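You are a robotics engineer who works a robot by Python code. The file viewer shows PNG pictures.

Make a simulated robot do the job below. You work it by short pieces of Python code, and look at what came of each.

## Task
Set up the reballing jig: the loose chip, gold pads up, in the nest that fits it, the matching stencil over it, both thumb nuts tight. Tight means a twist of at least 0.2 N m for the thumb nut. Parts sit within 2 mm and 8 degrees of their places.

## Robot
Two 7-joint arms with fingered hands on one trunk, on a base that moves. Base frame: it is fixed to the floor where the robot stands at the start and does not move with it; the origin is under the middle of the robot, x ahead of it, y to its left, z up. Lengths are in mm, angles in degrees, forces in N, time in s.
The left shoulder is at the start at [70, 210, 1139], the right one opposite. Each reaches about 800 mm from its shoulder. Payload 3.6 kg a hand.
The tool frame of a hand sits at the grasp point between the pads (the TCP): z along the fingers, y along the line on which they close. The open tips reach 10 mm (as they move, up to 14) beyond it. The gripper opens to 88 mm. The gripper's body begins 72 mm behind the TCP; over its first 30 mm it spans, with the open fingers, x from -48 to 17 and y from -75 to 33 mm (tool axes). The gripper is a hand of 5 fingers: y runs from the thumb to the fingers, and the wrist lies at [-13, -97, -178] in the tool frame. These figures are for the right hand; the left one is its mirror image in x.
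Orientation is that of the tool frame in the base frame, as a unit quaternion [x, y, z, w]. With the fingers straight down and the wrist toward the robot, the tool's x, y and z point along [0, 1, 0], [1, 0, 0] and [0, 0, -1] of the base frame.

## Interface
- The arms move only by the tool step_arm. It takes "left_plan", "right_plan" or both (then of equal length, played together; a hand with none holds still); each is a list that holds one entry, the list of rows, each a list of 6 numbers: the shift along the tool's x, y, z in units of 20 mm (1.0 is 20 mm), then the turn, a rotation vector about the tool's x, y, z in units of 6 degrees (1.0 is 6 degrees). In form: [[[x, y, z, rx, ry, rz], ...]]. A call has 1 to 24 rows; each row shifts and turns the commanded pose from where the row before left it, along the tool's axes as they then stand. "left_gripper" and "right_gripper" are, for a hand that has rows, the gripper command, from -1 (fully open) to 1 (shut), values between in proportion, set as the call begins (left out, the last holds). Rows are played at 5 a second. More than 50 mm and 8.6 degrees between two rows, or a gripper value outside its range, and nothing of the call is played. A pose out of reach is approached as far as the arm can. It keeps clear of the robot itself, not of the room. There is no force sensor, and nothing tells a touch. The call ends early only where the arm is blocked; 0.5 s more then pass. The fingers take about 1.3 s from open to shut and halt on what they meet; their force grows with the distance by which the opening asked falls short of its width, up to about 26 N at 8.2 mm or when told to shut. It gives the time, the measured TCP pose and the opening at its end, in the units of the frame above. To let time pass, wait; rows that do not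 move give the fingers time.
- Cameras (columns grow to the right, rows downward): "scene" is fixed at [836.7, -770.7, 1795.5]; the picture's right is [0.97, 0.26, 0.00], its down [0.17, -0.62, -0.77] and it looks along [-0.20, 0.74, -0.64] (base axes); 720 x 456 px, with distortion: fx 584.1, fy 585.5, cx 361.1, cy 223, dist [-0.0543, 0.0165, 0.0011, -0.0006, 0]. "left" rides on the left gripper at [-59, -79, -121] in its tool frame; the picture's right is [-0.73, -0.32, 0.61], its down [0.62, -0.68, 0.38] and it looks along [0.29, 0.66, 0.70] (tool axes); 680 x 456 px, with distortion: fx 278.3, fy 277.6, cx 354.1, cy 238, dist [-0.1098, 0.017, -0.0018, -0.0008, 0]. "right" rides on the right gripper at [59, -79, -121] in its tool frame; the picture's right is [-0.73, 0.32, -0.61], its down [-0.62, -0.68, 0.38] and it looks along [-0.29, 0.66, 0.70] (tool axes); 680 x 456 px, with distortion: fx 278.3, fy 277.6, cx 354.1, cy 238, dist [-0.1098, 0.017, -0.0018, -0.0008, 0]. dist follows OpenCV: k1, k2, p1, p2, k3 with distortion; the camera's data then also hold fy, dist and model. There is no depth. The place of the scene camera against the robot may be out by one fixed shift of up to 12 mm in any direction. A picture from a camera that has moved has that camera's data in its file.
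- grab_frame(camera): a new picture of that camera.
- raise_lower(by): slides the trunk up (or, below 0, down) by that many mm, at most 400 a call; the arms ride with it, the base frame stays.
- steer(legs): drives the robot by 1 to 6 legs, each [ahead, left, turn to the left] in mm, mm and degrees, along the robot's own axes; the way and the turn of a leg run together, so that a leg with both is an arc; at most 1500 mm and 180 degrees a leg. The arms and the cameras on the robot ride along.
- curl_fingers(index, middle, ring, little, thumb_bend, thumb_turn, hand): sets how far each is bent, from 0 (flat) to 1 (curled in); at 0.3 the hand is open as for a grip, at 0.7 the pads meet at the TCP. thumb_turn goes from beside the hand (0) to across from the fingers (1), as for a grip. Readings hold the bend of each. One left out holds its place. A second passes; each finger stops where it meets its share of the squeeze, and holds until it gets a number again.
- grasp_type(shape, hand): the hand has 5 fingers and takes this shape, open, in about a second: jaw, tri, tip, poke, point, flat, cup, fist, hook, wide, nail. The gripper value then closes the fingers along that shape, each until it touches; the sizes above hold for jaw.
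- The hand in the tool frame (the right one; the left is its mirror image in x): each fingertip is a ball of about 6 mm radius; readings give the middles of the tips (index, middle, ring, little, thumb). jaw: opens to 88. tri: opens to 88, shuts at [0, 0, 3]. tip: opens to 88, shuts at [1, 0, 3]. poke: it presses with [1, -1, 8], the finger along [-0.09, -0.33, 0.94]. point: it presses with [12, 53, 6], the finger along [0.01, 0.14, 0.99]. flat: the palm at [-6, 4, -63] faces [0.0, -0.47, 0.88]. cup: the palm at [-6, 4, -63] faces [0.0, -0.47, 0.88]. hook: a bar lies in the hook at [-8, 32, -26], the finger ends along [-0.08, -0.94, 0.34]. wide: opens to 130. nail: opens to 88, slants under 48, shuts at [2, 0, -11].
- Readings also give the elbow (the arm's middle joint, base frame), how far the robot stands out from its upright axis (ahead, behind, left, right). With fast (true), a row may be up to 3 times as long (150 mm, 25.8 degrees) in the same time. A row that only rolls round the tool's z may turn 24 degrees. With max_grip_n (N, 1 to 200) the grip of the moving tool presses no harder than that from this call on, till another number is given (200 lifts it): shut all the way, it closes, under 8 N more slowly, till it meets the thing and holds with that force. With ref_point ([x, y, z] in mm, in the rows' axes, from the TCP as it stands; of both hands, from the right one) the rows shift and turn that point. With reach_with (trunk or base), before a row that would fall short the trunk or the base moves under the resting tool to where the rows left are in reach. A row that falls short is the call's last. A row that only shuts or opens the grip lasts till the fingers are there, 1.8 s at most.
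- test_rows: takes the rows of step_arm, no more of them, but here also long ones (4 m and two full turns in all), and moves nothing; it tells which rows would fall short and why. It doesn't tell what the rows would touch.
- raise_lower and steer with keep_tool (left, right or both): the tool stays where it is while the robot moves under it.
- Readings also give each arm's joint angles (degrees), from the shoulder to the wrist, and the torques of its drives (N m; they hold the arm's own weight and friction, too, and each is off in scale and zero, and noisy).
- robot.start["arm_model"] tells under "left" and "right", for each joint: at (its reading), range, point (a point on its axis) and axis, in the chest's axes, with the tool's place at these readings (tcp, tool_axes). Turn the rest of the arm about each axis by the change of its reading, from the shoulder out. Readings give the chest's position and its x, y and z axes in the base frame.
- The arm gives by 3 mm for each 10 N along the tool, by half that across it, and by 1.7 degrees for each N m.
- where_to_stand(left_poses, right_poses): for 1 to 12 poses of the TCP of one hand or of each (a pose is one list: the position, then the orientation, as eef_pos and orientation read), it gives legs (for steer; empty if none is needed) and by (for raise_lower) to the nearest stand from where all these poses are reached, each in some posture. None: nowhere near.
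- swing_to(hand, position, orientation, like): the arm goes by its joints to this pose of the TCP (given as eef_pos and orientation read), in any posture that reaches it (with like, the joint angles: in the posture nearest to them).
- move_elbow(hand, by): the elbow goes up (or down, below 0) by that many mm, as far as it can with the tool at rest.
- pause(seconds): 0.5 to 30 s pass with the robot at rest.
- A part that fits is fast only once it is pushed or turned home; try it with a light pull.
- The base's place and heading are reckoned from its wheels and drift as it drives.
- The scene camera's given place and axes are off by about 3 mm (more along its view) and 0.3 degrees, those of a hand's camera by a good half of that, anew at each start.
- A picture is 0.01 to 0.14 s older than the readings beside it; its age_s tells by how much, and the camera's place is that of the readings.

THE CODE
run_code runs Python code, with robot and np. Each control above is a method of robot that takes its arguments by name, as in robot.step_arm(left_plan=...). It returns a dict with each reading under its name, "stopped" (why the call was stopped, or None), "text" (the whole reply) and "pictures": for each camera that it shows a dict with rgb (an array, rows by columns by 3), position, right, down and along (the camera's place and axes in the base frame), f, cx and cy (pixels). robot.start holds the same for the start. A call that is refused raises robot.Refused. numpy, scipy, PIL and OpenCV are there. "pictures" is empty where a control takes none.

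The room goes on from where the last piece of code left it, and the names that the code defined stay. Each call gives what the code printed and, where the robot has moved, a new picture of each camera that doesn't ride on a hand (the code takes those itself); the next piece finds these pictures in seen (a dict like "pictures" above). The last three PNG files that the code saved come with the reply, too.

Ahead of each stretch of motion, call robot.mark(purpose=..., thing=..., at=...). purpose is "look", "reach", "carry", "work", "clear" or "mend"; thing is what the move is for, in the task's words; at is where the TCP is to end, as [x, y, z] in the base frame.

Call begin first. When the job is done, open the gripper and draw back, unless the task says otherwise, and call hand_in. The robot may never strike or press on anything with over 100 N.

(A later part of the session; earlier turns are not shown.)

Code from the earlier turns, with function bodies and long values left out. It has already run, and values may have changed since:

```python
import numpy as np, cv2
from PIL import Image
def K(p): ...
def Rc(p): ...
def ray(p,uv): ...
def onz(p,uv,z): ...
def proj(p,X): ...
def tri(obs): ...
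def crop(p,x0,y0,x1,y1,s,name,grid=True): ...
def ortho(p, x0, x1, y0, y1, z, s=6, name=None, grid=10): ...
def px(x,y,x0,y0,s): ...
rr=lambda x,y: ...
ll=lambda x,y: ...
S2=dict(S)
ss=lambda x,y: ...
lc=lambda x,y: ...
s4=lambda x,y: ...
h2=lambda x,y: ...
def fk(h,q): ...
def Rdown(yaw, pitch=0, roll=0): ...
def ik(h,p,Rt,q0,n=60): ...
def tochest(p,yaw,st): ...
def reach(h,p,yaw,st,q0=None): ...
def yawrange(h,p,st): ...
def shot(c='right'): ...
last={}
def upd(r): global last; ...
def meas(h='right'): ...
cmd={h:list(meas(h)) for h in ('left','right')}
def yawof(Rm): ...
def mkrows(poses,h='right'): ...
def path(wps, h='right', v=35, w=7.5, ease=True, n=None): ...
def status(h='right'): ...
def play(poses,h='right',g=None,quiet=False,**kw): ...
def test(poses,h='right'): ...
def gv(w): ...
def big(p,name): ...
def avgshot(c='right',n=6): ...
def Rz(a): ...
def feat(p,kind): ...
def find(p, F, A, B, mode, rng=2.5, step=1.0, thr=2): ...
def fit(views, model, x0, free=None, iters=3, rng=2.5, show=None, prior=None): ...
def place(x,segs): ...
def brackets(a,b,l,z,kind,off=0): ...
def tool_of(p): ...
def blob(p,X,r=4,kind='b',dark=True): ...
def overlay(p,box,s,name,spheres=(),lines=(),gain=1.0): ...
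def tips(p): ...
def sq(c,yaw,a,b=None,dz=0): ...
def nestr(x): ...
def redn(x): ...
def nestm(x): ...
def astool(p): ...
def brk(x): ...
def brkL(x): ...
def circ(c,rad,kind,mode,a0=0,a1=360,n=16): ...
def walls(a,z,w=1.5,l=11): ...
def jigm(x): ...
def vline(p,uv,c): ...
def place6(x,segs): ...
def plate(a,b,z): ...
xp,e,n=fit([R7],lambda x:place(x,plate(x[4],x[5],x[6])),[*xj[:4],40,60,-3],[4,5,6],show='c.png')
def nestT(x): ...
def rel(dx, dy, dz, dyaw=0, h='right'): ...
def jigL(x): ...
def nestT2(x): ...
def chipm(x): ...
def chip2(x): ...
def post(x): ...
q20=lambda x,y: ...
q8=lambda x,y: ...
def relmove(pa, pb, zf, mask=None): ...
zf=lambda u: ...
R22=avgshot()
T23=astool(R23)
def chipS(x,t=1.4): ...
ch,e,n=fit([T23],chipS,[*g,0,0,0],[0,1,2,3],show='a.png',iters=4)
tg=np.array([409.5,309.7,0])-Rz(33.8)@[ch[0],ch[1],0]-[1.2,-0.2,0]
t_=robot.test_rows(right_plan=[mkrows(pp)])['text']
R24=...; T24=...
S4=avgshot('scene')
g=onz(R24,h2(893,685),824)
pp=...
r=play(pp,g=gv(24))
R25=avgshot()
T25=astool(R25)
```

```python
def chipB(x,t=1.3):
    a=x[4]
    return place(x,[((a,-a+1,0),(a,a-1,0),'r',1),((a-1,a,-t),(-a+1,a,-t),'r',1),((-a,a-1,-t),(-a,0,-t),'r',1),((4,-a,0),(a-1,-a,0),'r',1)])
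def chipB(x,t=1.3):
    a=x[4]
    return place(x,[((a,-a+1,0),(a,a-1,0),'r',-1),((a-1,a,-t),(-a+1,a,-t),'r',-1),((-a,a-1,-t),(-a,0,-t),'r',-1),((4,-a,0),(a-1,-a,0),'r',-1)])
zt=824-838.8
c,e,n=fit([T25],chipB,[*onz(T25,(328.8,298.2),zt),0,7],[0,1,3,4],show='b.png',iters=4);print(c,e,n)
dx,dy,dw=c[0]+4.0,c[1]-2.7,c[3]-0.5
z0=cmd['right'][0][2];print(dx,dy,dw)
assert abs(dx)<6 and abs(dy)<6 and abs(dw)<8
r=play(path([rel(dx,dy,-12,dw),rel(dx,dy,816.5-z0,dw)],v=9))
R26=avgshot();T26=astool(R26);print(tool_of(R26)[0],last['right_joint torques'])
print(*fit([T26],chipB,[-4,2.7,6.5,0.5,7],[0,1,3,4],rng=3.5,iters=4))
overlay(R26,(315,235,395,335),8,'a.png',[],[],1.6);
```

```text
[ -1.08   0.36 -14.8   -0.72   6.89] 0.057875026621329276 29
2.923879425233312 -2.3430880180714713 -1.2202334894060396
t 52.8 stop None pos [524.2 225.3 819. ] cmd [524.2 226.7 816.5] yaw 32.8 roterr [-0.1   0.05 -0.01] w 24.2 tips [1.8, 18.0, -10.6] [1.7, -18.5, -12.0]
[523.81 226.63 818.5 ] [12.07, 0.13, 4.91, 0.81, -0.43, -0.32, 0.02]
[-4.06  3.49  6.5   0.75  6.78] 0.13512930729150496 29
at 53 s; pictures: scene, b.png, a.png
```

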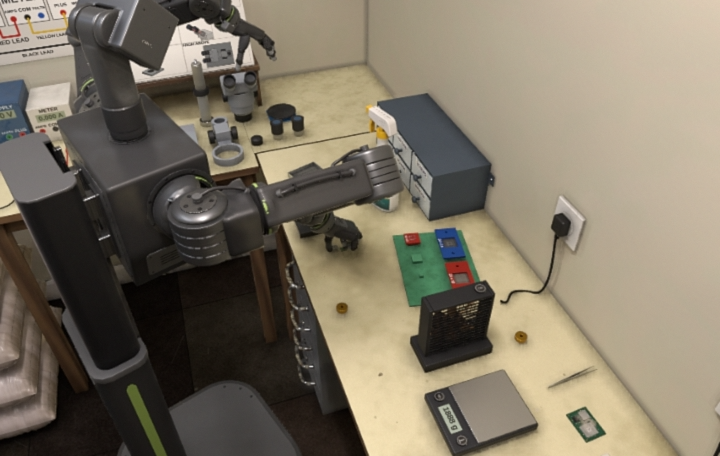

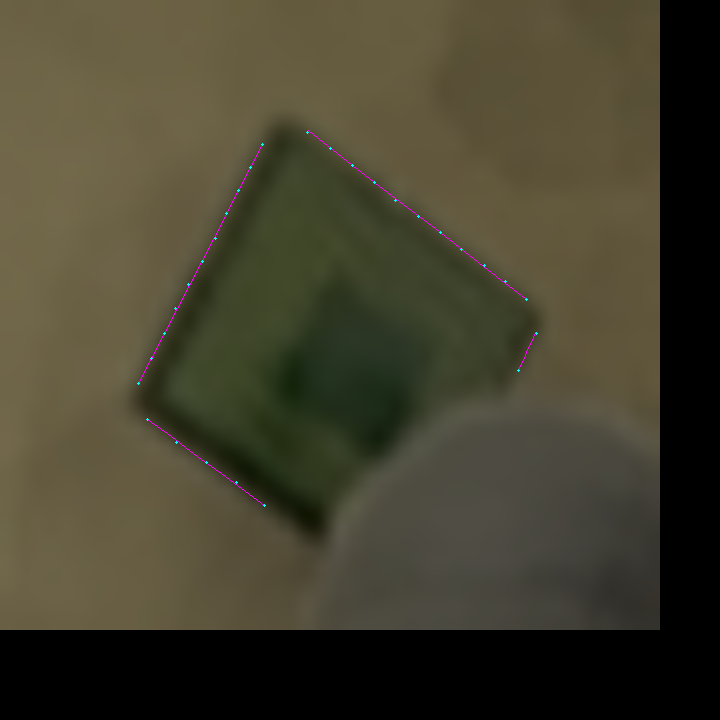

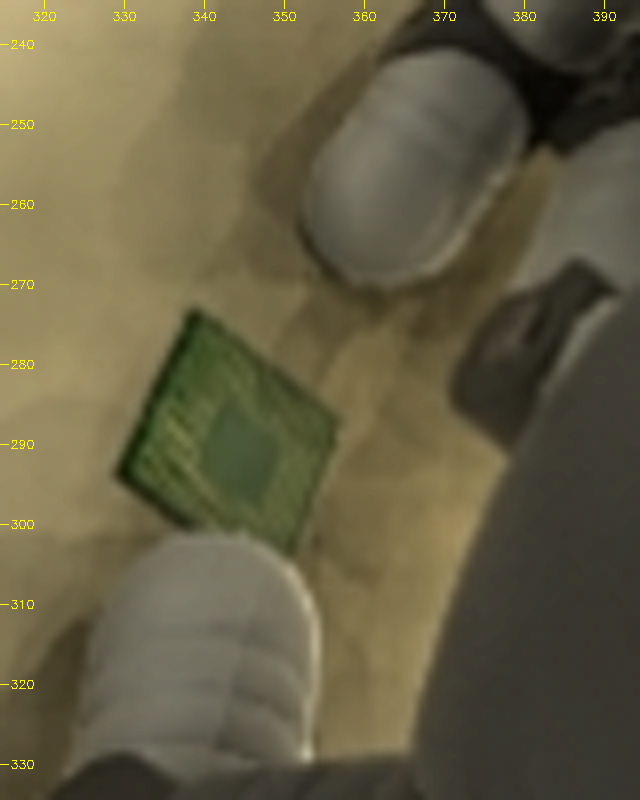

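```python
r=play([rel(0,0,-3.3)])
R27=avgshot();T27=astool(R27);print(tool_of(R27)[0],last['right_joint torques'])
for T_,g in ((T26,(-3.2,2.85)),(T27,(-2.4,2.2))): print(*fit([T_],chipB,[*g,5.3,0.75,6.85],[0,1,3],rng=3,iters=4))
def flow(pa,pb,uv,w=15):
    ga=cv2.cvtColor(pa['rgb'],cv2.COLOR_RGB2GRAY);gb=cv2.cvtColor(pb['rgb'],cv2.COLOR_RGB2GRAY);f=np.array(uv,'f4').reshape(-1,1,2)
    g,_,_=cv2.calcOpticalFlowPyrLK(ga,gb,f,None,winSize=(w,w),maxLevel=1);return (g-f)[:,0]
print(flow(R26,R27,[(368,245),(358,264),(345,305),(322,338)]))
Image.fromarray(np.hstack([overlay(p,(315,235,395,335),8,None,[],[],1.6) for p in (R26,R27)])).save('a.png')
```

```text
t 53.4 stop None pos [524.5 228.  814.5] cmd [524.2 226.7 813.2] yaw 32.8 roterr [-0.05 -0.1  -0.01] w 24.2 tips [1.8, 18.0, -10.6] [1.7, -18.5, -12.0]
[524.92 226.96 816.4 ] [11.76, -0.57, 5.08, 0.75, -0.44, -0.26, 0.06]
[-3.28  2.9   5.3   0.73  6.85] 0.131754428498168 29
[-1.95  1.68  5.3   0.92  6.85] 0.2954561735268398 29
[[-0.24  0.1 ]
 [ 0.21 -0.36]
 [ 0.09  0.25]
 [-0.   -0.46]]
at 53 s; pictures: scene, a.png
```

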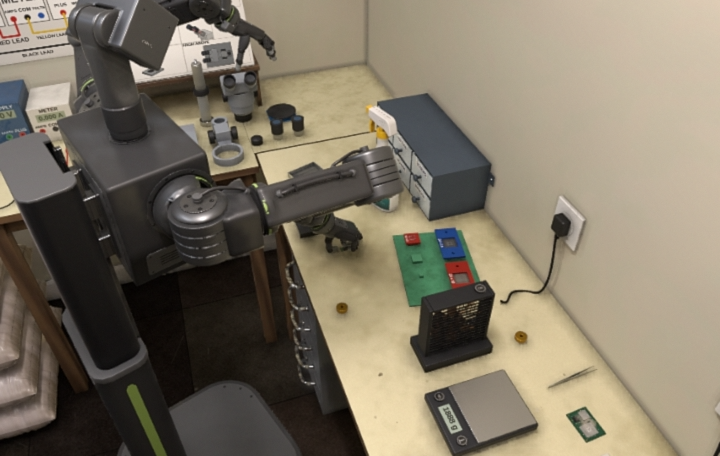

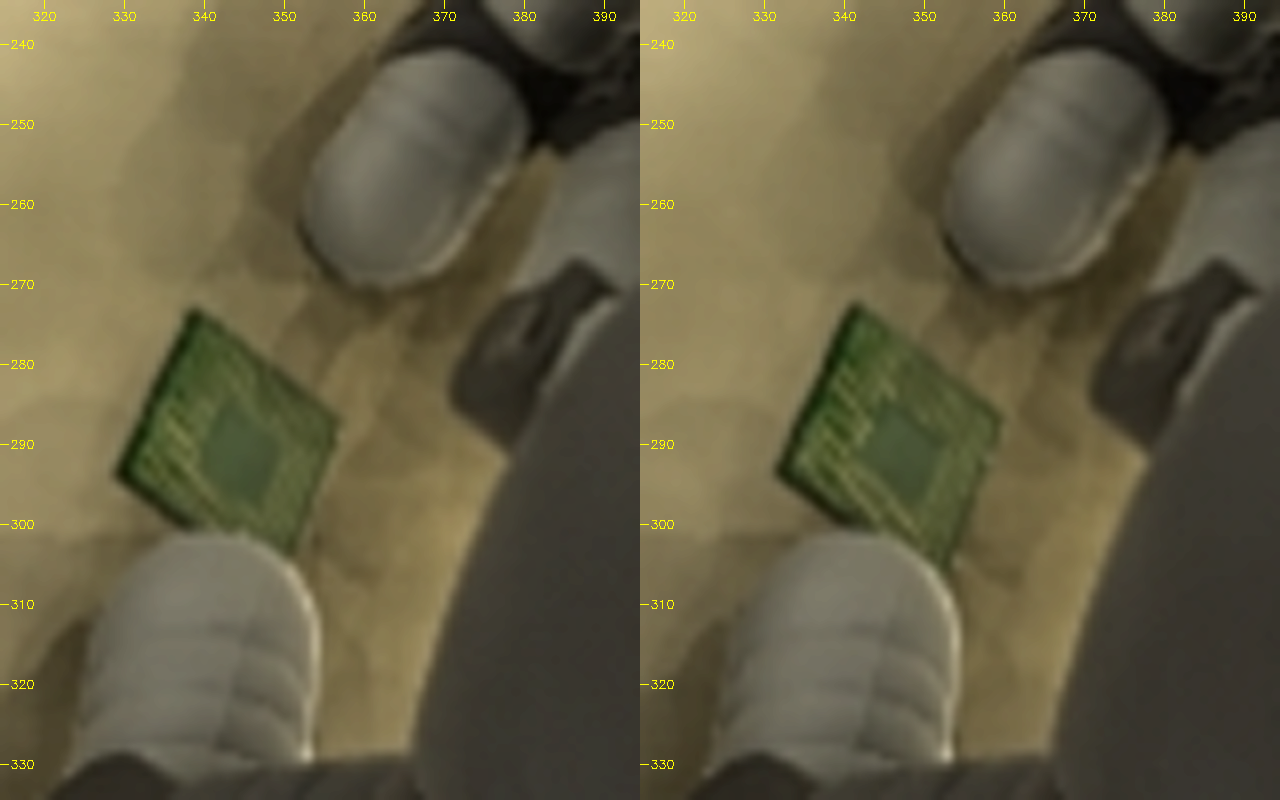

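```python
r=play([rel(0,0,-1.3)],quiet=True);print(last['right_joint torques'])
r=play([tuple(cmd['right'])],g=1,max_grip_n=5);print(last['right_joint torques'])
R28=avgshot();T28=astool(R28)
Image.fromarray(np.hstack([overlay(p,(320,255,375,315),12,None,[],[],2.0) for p in (R22,R28)])).save('a.png')
```

```text
[11.08, -0.61, 4.87, 0.52, -0.36, 0.04, -0.03]
t 54.7 stop None pos [524.5 228.2 814.1] cmd [524.2 226.7 811.9] yaw 32.6 roterr [ 0.05 -0.16 -0.17] w 11.9 tips [2.5, 9.7, -10.5] [2.0, -13.0, -10.9]
[10.42, -0.27, 4.17, 1.99, 0.17, 0.24, -0.06]
at 55 s; pictures: scene, a.png
```

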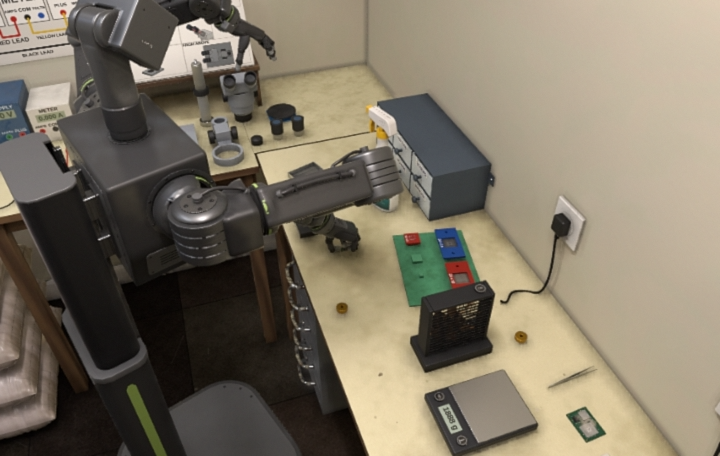

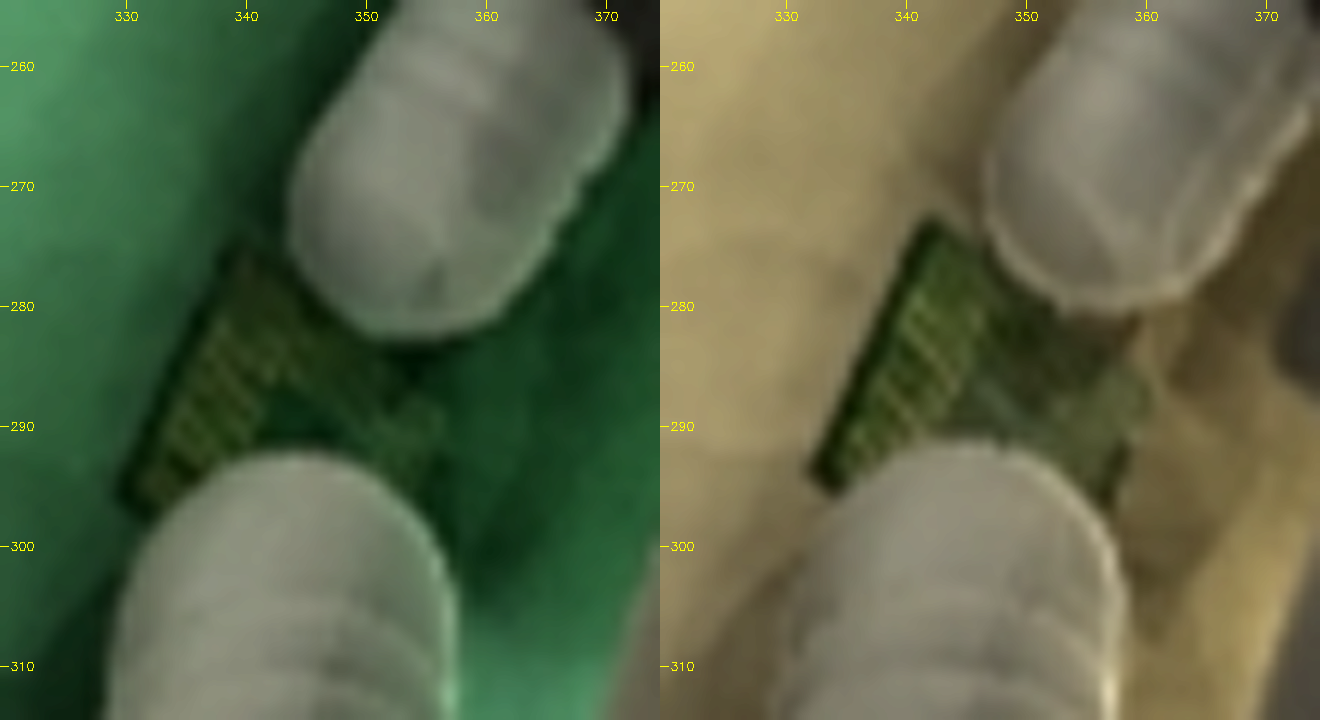

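```python
r=play([tuple(cmd['right'])],g=1)
R29=avgshot();T29=astool(R29)
r=play([rel(0,0,d) for d in (4,10)])
R30=avgshot();T30=astool(R30)
Image.fromarray(np.hstack([overlay(p,(320,255,375,315),12,None,[],[],2.0) for p in (R29,R30)])).save('a.png')
```

```text
t 55.6 stop None pos [524.4 227.5 814.1] cmd [524.2 226.7 811.9] yaw 32.6 roterr [ 0.    0.   -0.17] w 9.6 tips [2.5, 9.7, -10.5] [1.4, -13.0, -12.7]
t 56.6 stop None pos [524.2 226.6 824.3] cmd [524.2 226.7 821.9] yaw 32.8 roterr [-0.05 -0.1  -0.01] w 8.4 tips [3.2, 8.9, -10.2] [2.2, -13.4, -10.8]
at 57 s; pictures: scene, a.png
```

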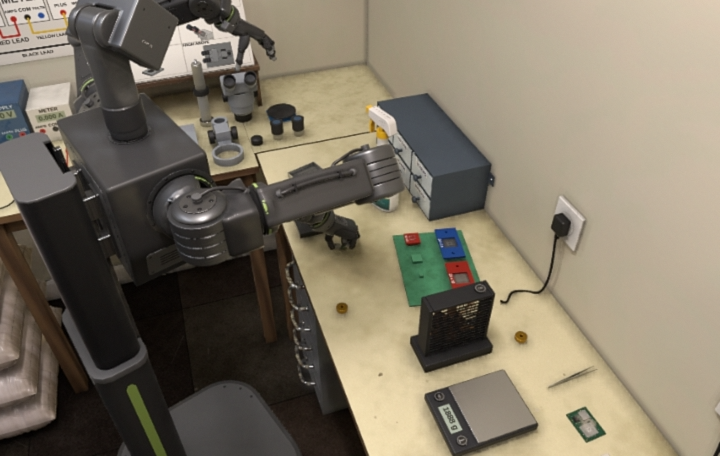

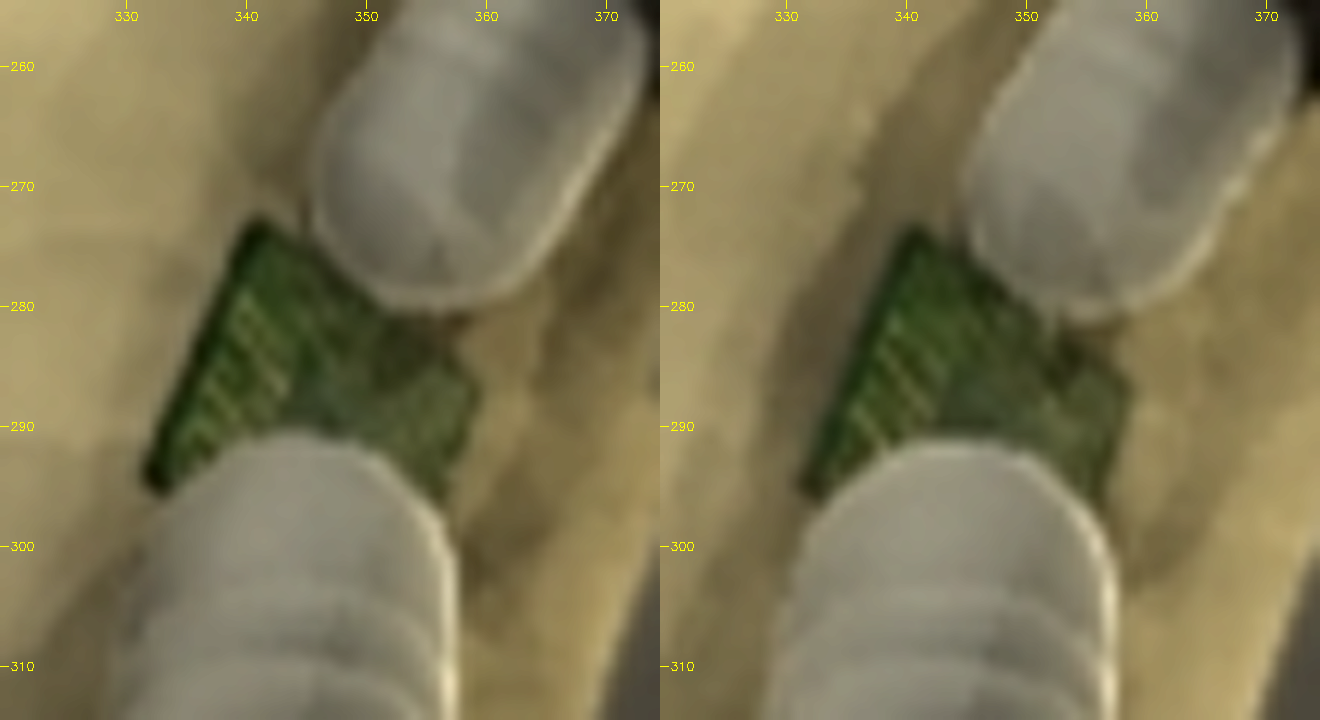

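```python
def chipH(x,kind='r',m=-1,t=1.3):
    a=6.85
    return place6(x,[((a,-a+.8,0),(a,-4,0),kind,m),((a,4.8,0),(a,a-.6,0),kind,m),((a-1,a,-t),(-a+1,a,-t),kind,m),((1,-a,0),(a-1,-a,0),kind,m)])
print('on bench',*fit([T29],chipH,[-4,2.7,8,2,0,0],[0,1,3],iters=4))
ch,e,n=fit([T30],chipH,[-4.2,2.7,7.5,2,0,0],[0,1,3],show='b.png',iters=4);print('held',ch,e,n)
def jigN(x):
    s=[w for w in walls(19.82,0,1.55) if w[0][1]>0 and not (w[0][0]>17 and w[1][0]>17)]
    s+=circ((0,38,5.02),9,'gray',1,60,260,10)
    s+=[((40.2,25,-2.39),(40.2,50,-2.39),'gray',-1),((xp[4]-10,xp[5],xp[6]),(-20,xp[5],xp[6]),'gray',-1)]
    return place6(x,s)
j24,e,n=fit([T24],jigN,[-1.6,.5,-11.9,-.3,0,.5],[0,1,2,3],iters=4,rng=3.5);print('jig',j24,e)
def brL(x): return place(x,brackets(8.3,8.3,3.8,0,'r')[:3])
for dz in (3.8,4.3,4.8): print('bracket',*fit([T24],brL,[*j24[:2],j24[2]+dz,j24[3]],[0,1],iters=4))
```

```text
on bench [-3.97  2.98  8.    1.93  0.    0.  ] 0.08826564063585655 19
held [-4.03  2.75  7.5   2.65  0.    0.  ] 0.1781799770628223 19
jig [ -3.39  -0.04 -11.84  -0.41   0.     0.5 ] 0.13685925509812313
bracket [-3.04 -0.16 -8.04 -0.41] 0.14733913935932463 15
bracket [-3.31  0.04 -7.54 -0.41] 0.1418690401168147 15
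bracket [-3.63  0.24 -7.04 -0.41] 0.13400317046524185 15
at 57 s; pictures: b.png
```

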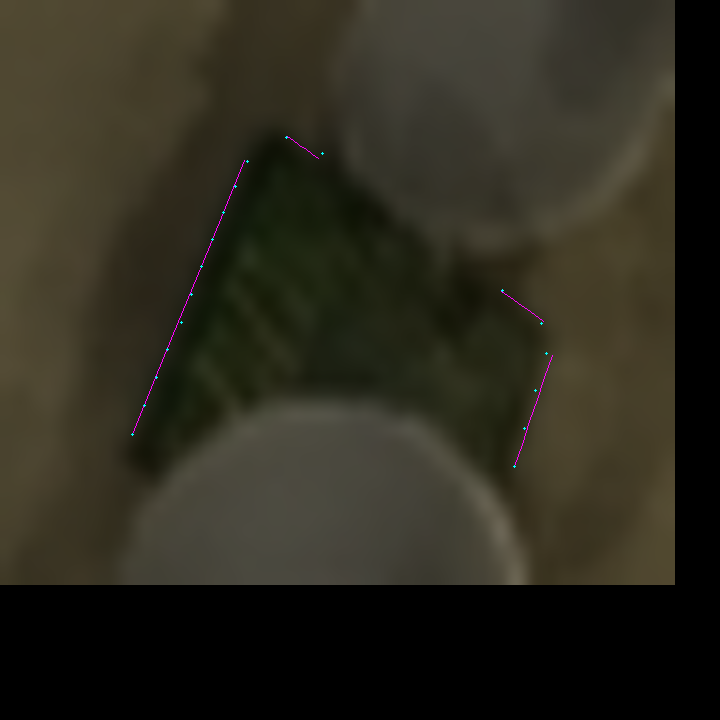

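```python
robot.mark(purpose='carry',thing='chip',at=[412,309,840])
tg=np.array([410.0,310.5,0])+Rz(34)@[-3.35,0,0]-Rz(31.2)@[-4.0,2.75,0];print(tg)
pp=path([((518,232,846),Rdown(32.5)),((470,268,870),Rdown(32)),((tg[0]+9,tg[1]-7,869),Rdown(31.2)),((tg[0],tg[1],859),Rdown(31.2)),((tg[0],tg[1],842.7),Rdown(31.2))],v=24)
t_=robot.test_rows(right_plan=[mkrows(pp+[(np.array([tg[0],tg[1],837]),Rdown(31.2))])])['text'];print(t_,len(pp))
if t_.startswith('every row'):
    r=play(pp);print(r['right_joint angles'])
    R31=avgshot(n=4);T31=astool(R31);print(tool_of(R31)[0])
    overlay(R31,(310,245,385,325),12,'a.png',[],[],2.2)
    j31,e,n=fit([T31],jigN,[-4,2.75,-1.5,2.4,0,.5],[0,1,2,3],iters=4,rng=3.5);print('jig',j31,e)
    print('bracket',*fit([T31],brL,[*j31[:2],j31[2]+4.3,j31[3]],[0,1,3],iters=4))
    print('chip',*fit([T31],lambda x:chipH(x,'b',-1),ch,[0,1,3],show='b.png',iters=3))
```

```text
[412.07 308.35   0.  ]
every row is in reach
right fingertips at the last pose, as now bent (base frame): [[419.0, 315.0, 849.0], [415.0, 301.0, 887.0], [420.0, 288.0, 892.0], [424.0, 278.0, 897.0], [400.0, 303.0, 850.0]] 10
t 59.2 stop None pos [411.1 308.  846.2] cmd [412.1 308.3 842.7] yaw 31.3 roterr [0.   0.   0.13] w 8.3 tips [3.2, 8.9, -10.2] [2.2, -13.4, -10.8]
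[90.9, -9.9, -122.7, 91.3, 59.0, -80.6, 134.1]
[412.34 307.3  846.61]
jig [-3.34  3.18 -2.22  2.48  0.    0.5 ] 0.13605942669744908
bracket [-3.47  3.45  2.08  0.82] 0.2629355430608099 15
chip [-3.28  2.88  7.5   4.75  0.    0.  ] 0.42286924374058765 19
at 59 s; pictures: scene, a.png, b.png
```

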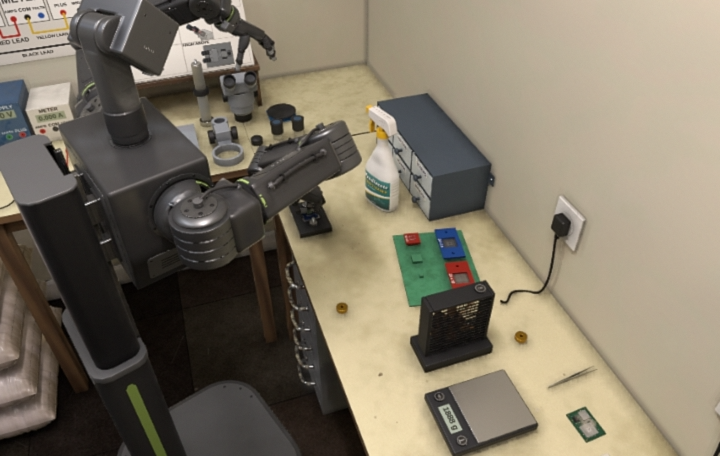

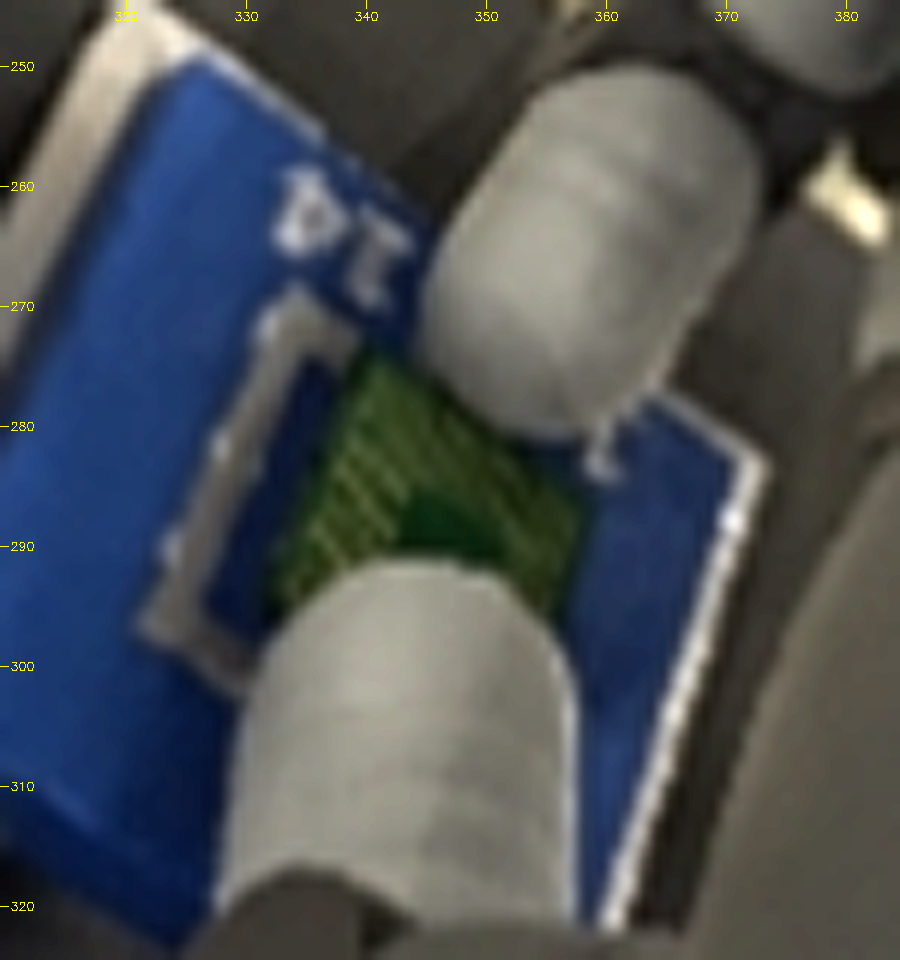

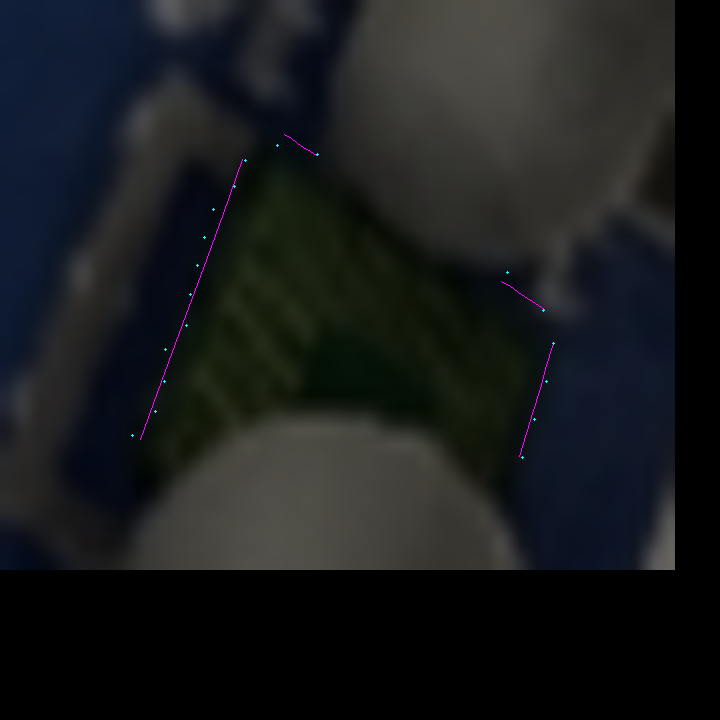

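```python
r=play([rel(.55,.45,-1.8),rel(.55,.45,-3.9)])
R32=avgshot(n=4);T32=astool(R32);print(tool_of(R32)[0],last['right_joint torques'])
j32,e,n=fit([T32],jigN,[-4,2.75,1.7,2.4,0,.5],[0,1,2,3],iters=4,rng=3.5);print('jig',j32,e)
print('bracket',*fit([T32],brL,[*j32[:2],j32[2]+4.3,j32[3]],[0,1],iters=4))
Image.fromarray(np.hstack([overlay(p,(318,258,372,315),13,None,[],[],2.4) for p in (R31,R32)])).save('a.png')
```

```text
t 60.5 stop None pos [412.3 307.5 841.8] cmd [412.3 309.  838.8] yaw 31.3 roterr [ 0.1  -0.06  0.13] w 8.5 tips [3.2, 8.9, -10.2] [2.2, -13.4, -10.8]
[412.5  308.25 841.34] [10.39, 0.61, 4.2, 0.61, -0.11, -0.16, -0.02]
jig [-3.9   2.86  1.98  2.49  0.    0.5 ] 0.1234185185725054
bracket [-4.08  3.21  6.28  2.49] 0.23823278080943772 14
at 61 s; pictures: scene, a.png
```

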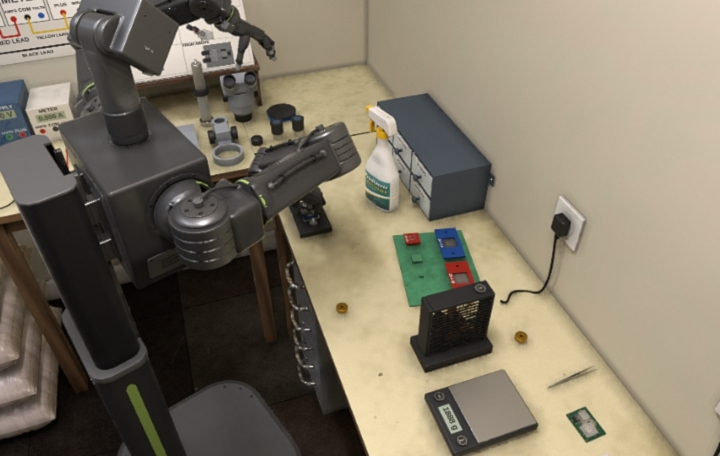

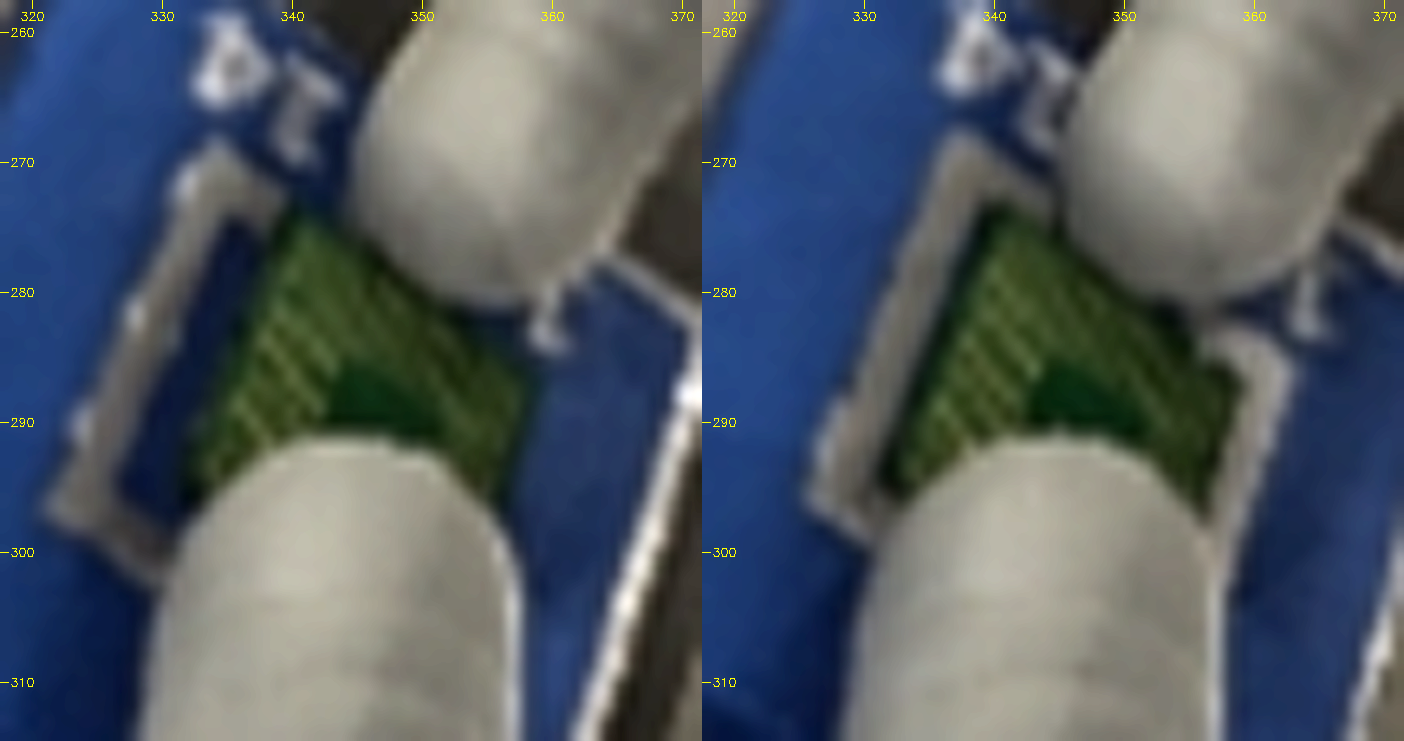

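```python
r=play([rel(0,0.1,-1.4)])
R33=avgshot(n=4);T33=astool(R33);print(tool_of(R33)[0],last['right_joint torques'])
j33,e,n=fit([T33],jigN,[-4,2.75,2.9,2.4,0,.5],[0,1,2,3],iters=4,rng=3.5);print('jig',j33,e)
print(flow(R32,R33,[(345,286),(338,287),(327,297),(337,263),(361,284)],9))
Image.fromarray(np.hstack([overlay(p,(318,258,372,315),13,None,[],[],2.4) for p in (R32,R33)])).save('a.png')
```

```text
t 61.5 stop None pos [412.6 307.2 841.7] cmd [412.3 309.1 837.4] yaw 31.3 roterr [ 0.1  -0.06  0.13] w 9.2 tips [3.1, 8.6, -11.4] [2.5, -13.7, -11.3]
[412.81 308.37 841.09] [9.82, -0.72, 4.2, 0.05, -0.15, 0.17, -0.06]
jig [-4.18  2.92  2.12  2.49  0.    0.5 ] 0.14021478989849193
[[ 0.32 -0.65]
 [ 0.06 -0.73]
 [-0.57  0.35]
 [-0.41 -0.25]
 [-0.14  0.08]]
at 62 s; pictures: scene, a.png
```

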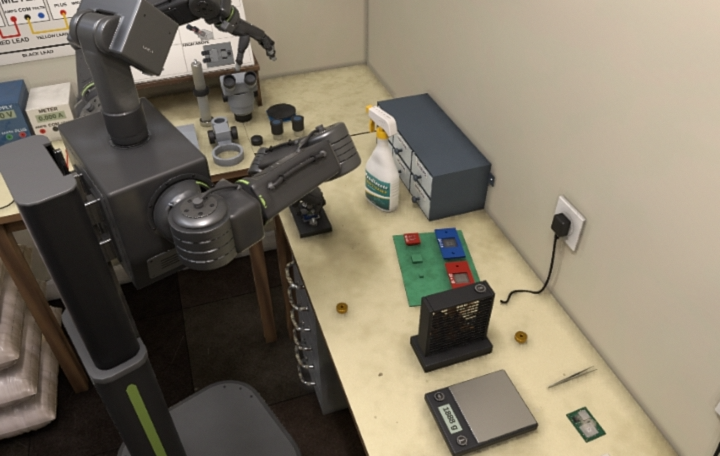

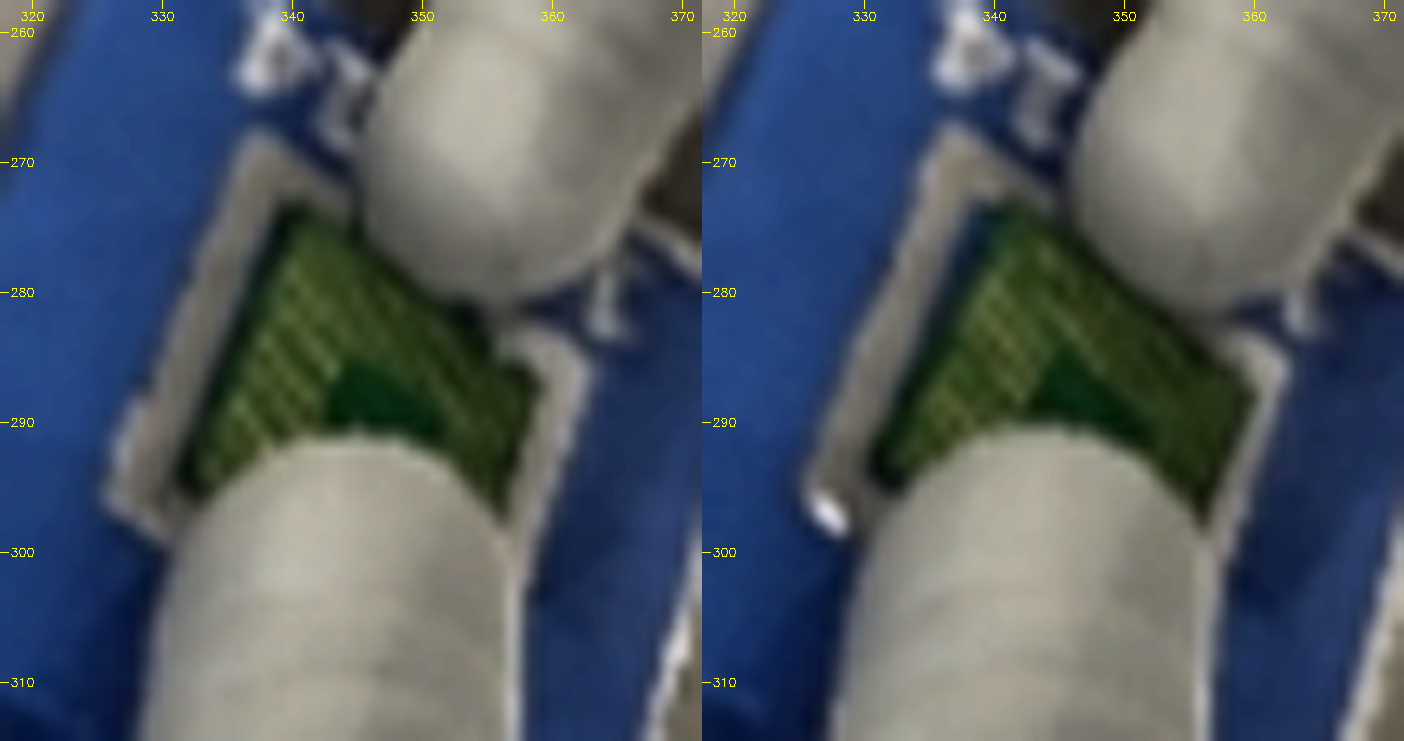

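```python
def chipG(x,t=1.3):
    a=7.0
    return place6(x,[((a,-a+.8,0),(a,-4.5,0),'b',-1),((a,4.3,0),(a,a-.8,0),'b',-1),((a-1,a,-t),(-a+1,a,-t),'b',-1),((1,-a,0),(a-1,-a,0),'b',-1)])
def brO(x):
    a=9.3
    return place(x,[((a-1,a,-1),(-a+1,a,-1),'r',1),((a,5,0),(a,a-1,0),'r',1),((-1,-a,0),(a-1,-a,0),'r',1),((a,-a+1,0),(a,-6,0),'r',1),((-a,a-.8,-1),(-a,6.5,-1),'r',1)])
for T_,nm in ((T32,'a.png'),(T33,'b.png')):
    print('bracket',*fit([T_],lambda x:[(A,B,k,-m) if False else (A,B,k,m) for A,B,k,m in brO(x)],[-4,3,6.3,2.5],[0,1,3],iters=3,rng=1.5))
    print('chip',*fit([T_],chipG,[-4,2.75,7.5,1,0,0],[0,1,3],iters=3,rng=1.8,show=nm))
Image.fromarray(np.clip(np.hstack([ortho(T_,-17,9,-10,16,6.8,26,None,0) for T_ in (T32,T33)])*2.4,0,255).astype('u1')).save('c.png')
```

```text
bracket [-3.72  2.63  6.3   2.85] 0.29493847533845774 32
chip [-4.21  2.94  7.5   2.72  0.    0.  ] 0.26844146311667294 21
bracket [-3.74  2.88  6.3   3.01] 0.2760294502658708 32
chip [-3.89  3.2   7.5   0.47  0.    0.  ] 0.42374127628255054 20
at 62 s; pictures: a.png, b.png, c.png
```

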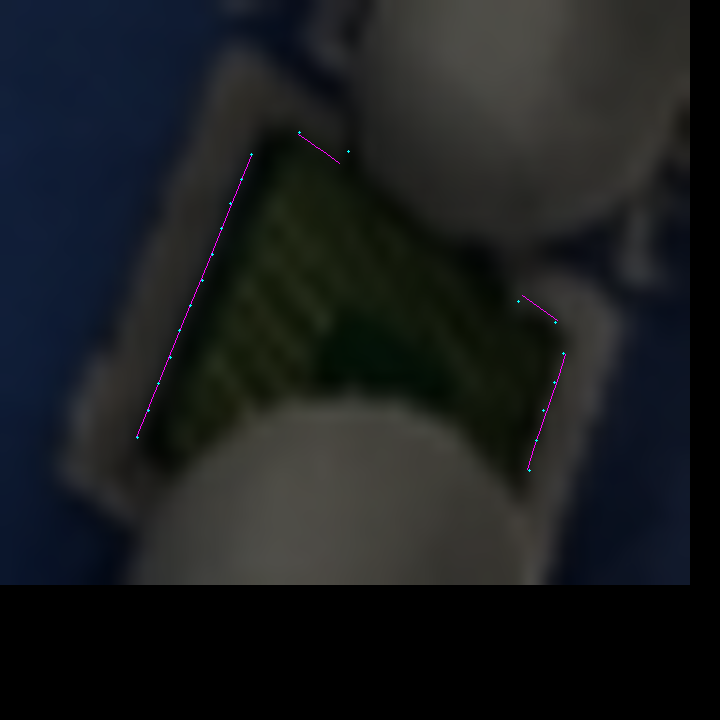

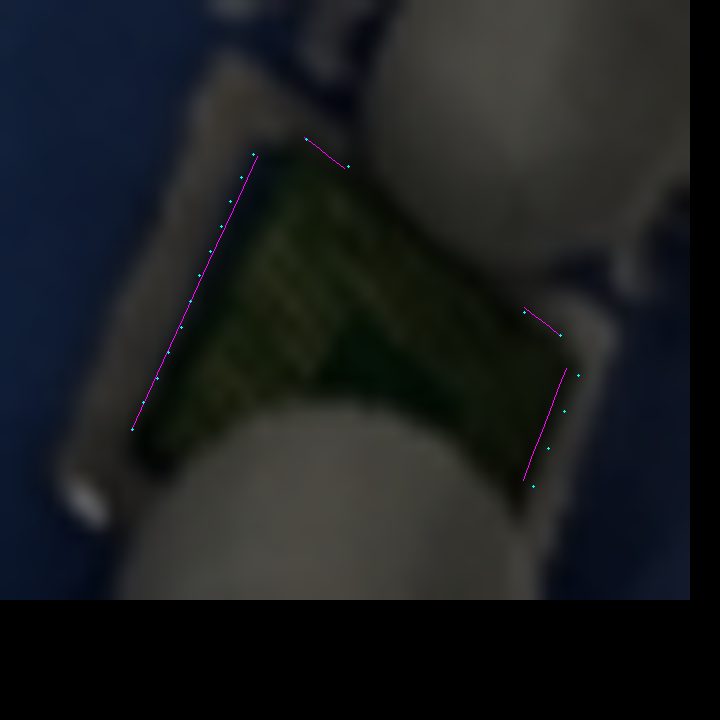

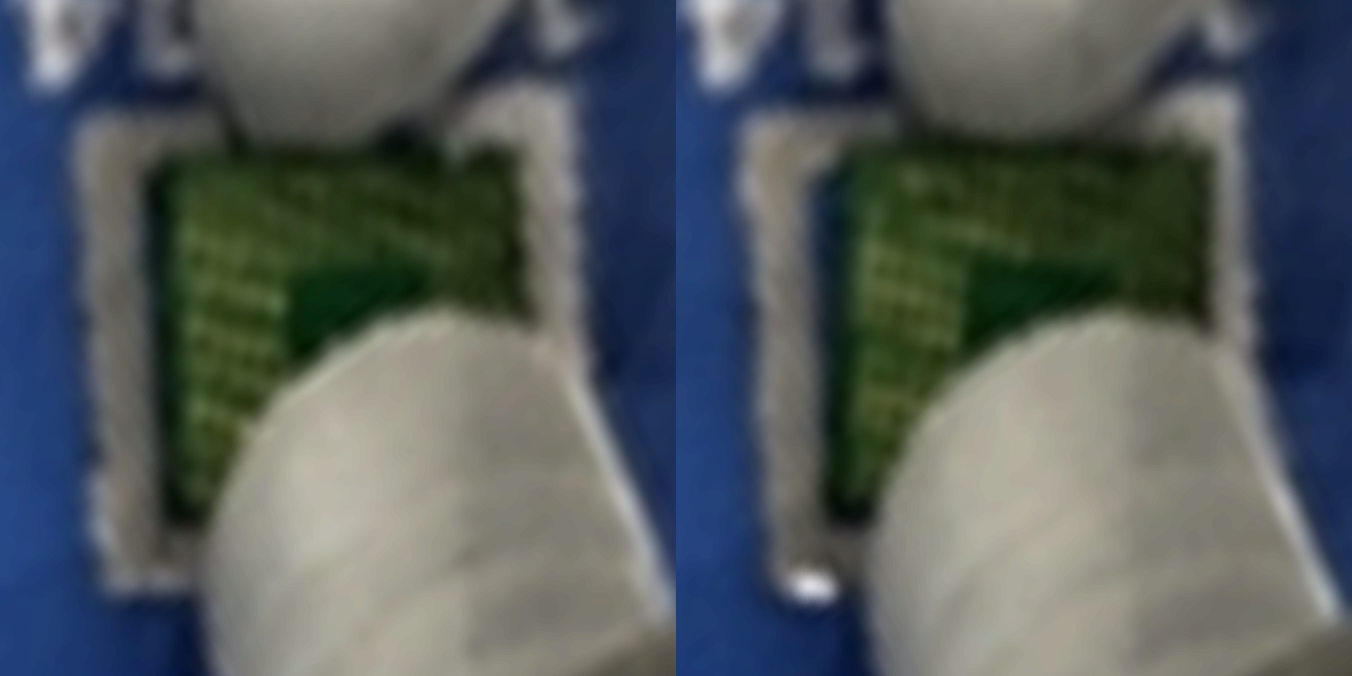

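```python
def about(pt,dx,dy,dz,dyaw):
    # turn about a point given in the upright tool frame
    pt=np.array([pt[0],pt[1],0.]);d=pt-Rz(dyaw)@pt;return rel(dx+d[0],dy+d[1],dz,dyaw)
r=play([rel(0,0,1.6),about((-4,3),0,0.2,1.6,3.2)])
R34=avgshot(n=4);T34=astool(R34)
j34,e,n=fit([T34],jigN,[-4,2.75,1.9,-.7,0,.5],[0,1,2,3],iters=4,rng=3.5);print('jig',j34,e)
Image.fromarray(np.clip(np.hstack([ortho(T_,-17,9,-10,16,6.8,26,None,0) for T_ in (T33,T34)])*2.4,0,255).astype('u1')).save('c.png')
```

```text
t 62.8 stop None pos [412.5 307.6 841.9] cmd [412.2 309.6 839. ] yaw 34.3 roterr [ 0.    0.   -0.09] w 9.0 tips [3.1, 8.6, -11.4] [2.5, -13.7, -11.3]
jig [-4.17  2.8   1.8  -0.55  0.    0.5 ] 0.14191387772415703
at 63 s; pictures: scene, c.png
```

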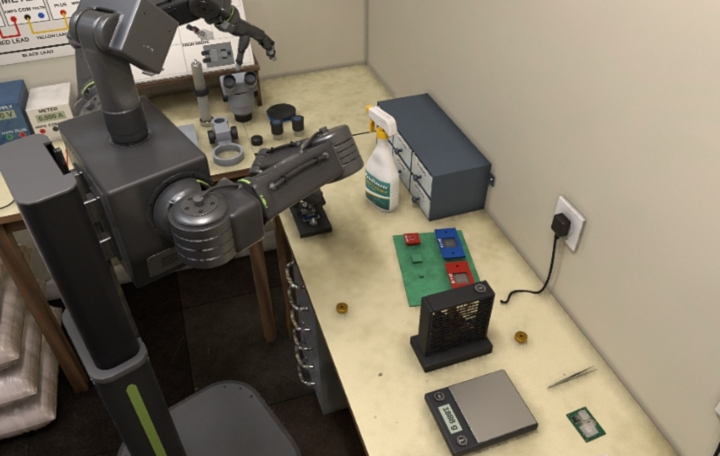

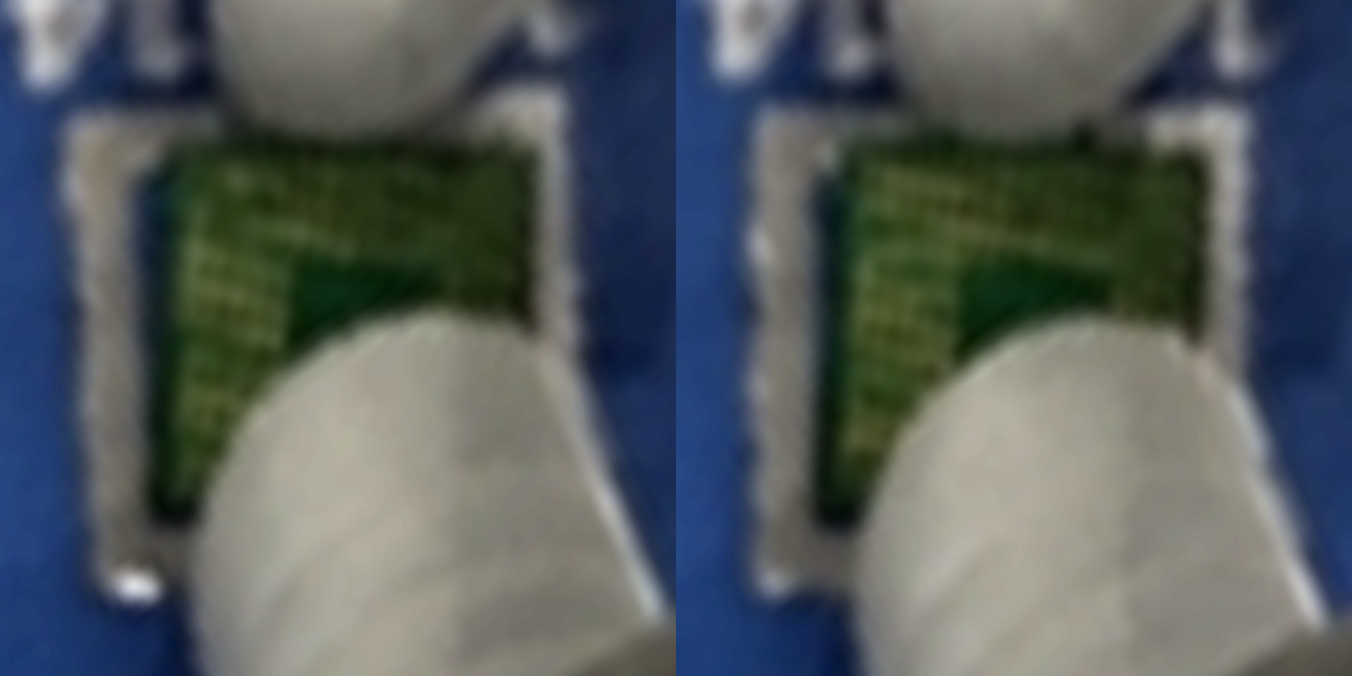

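```python
robot.mark(purpose='clear',thing='chip',at=[412,309,868])
r=play([tuple(cmd['right'])],g=gv(26))
R35=avgshot(n=4);T35=astool(R35)
r=play(path([rel(0,0,12)],v=6))
R36=avgshot();T36=astool(R36)
j36,e,n=fit([T36],jigN,[-4.17,2.8,-10,-.55,0,.5],[0,1,2,3],iters=4,rng=3.5);print('jig',j36,e)
Image.fromarray(np.clip(np.hstack([ortho(T35,-17,9,-10,16,6.1,26,None,0),ortho(T36,-17,9,-10,16,j36[2]+4.3,26,None,0)])*2.2,0,255).astype('u1')).save('c.png')
```

```text
t 64.7 stop None pos [412.1 307.6 839.7] cmd [412.2 309.6 839. ] yaw 34.5 roterr [0.   0.   0.06] w 27.5 tips [1.0, 19.3, -10.8] [1.5, -19.6, -10.7]
t 66.1 stop None pos [412.6 309.2 852.6] cmd [412.2 309.6 851. ] yaw 34.5 roterr [0.   0.   0.06] w 26.5 tips [1.0, 19.3, -10.8] [1.5, -19.6, -10.7]
jig [-4.    2.49 -9.72 -0.59  0.    0.5 ] 0.15982795671520275
at 66 s; pictures: scene, c.png
```

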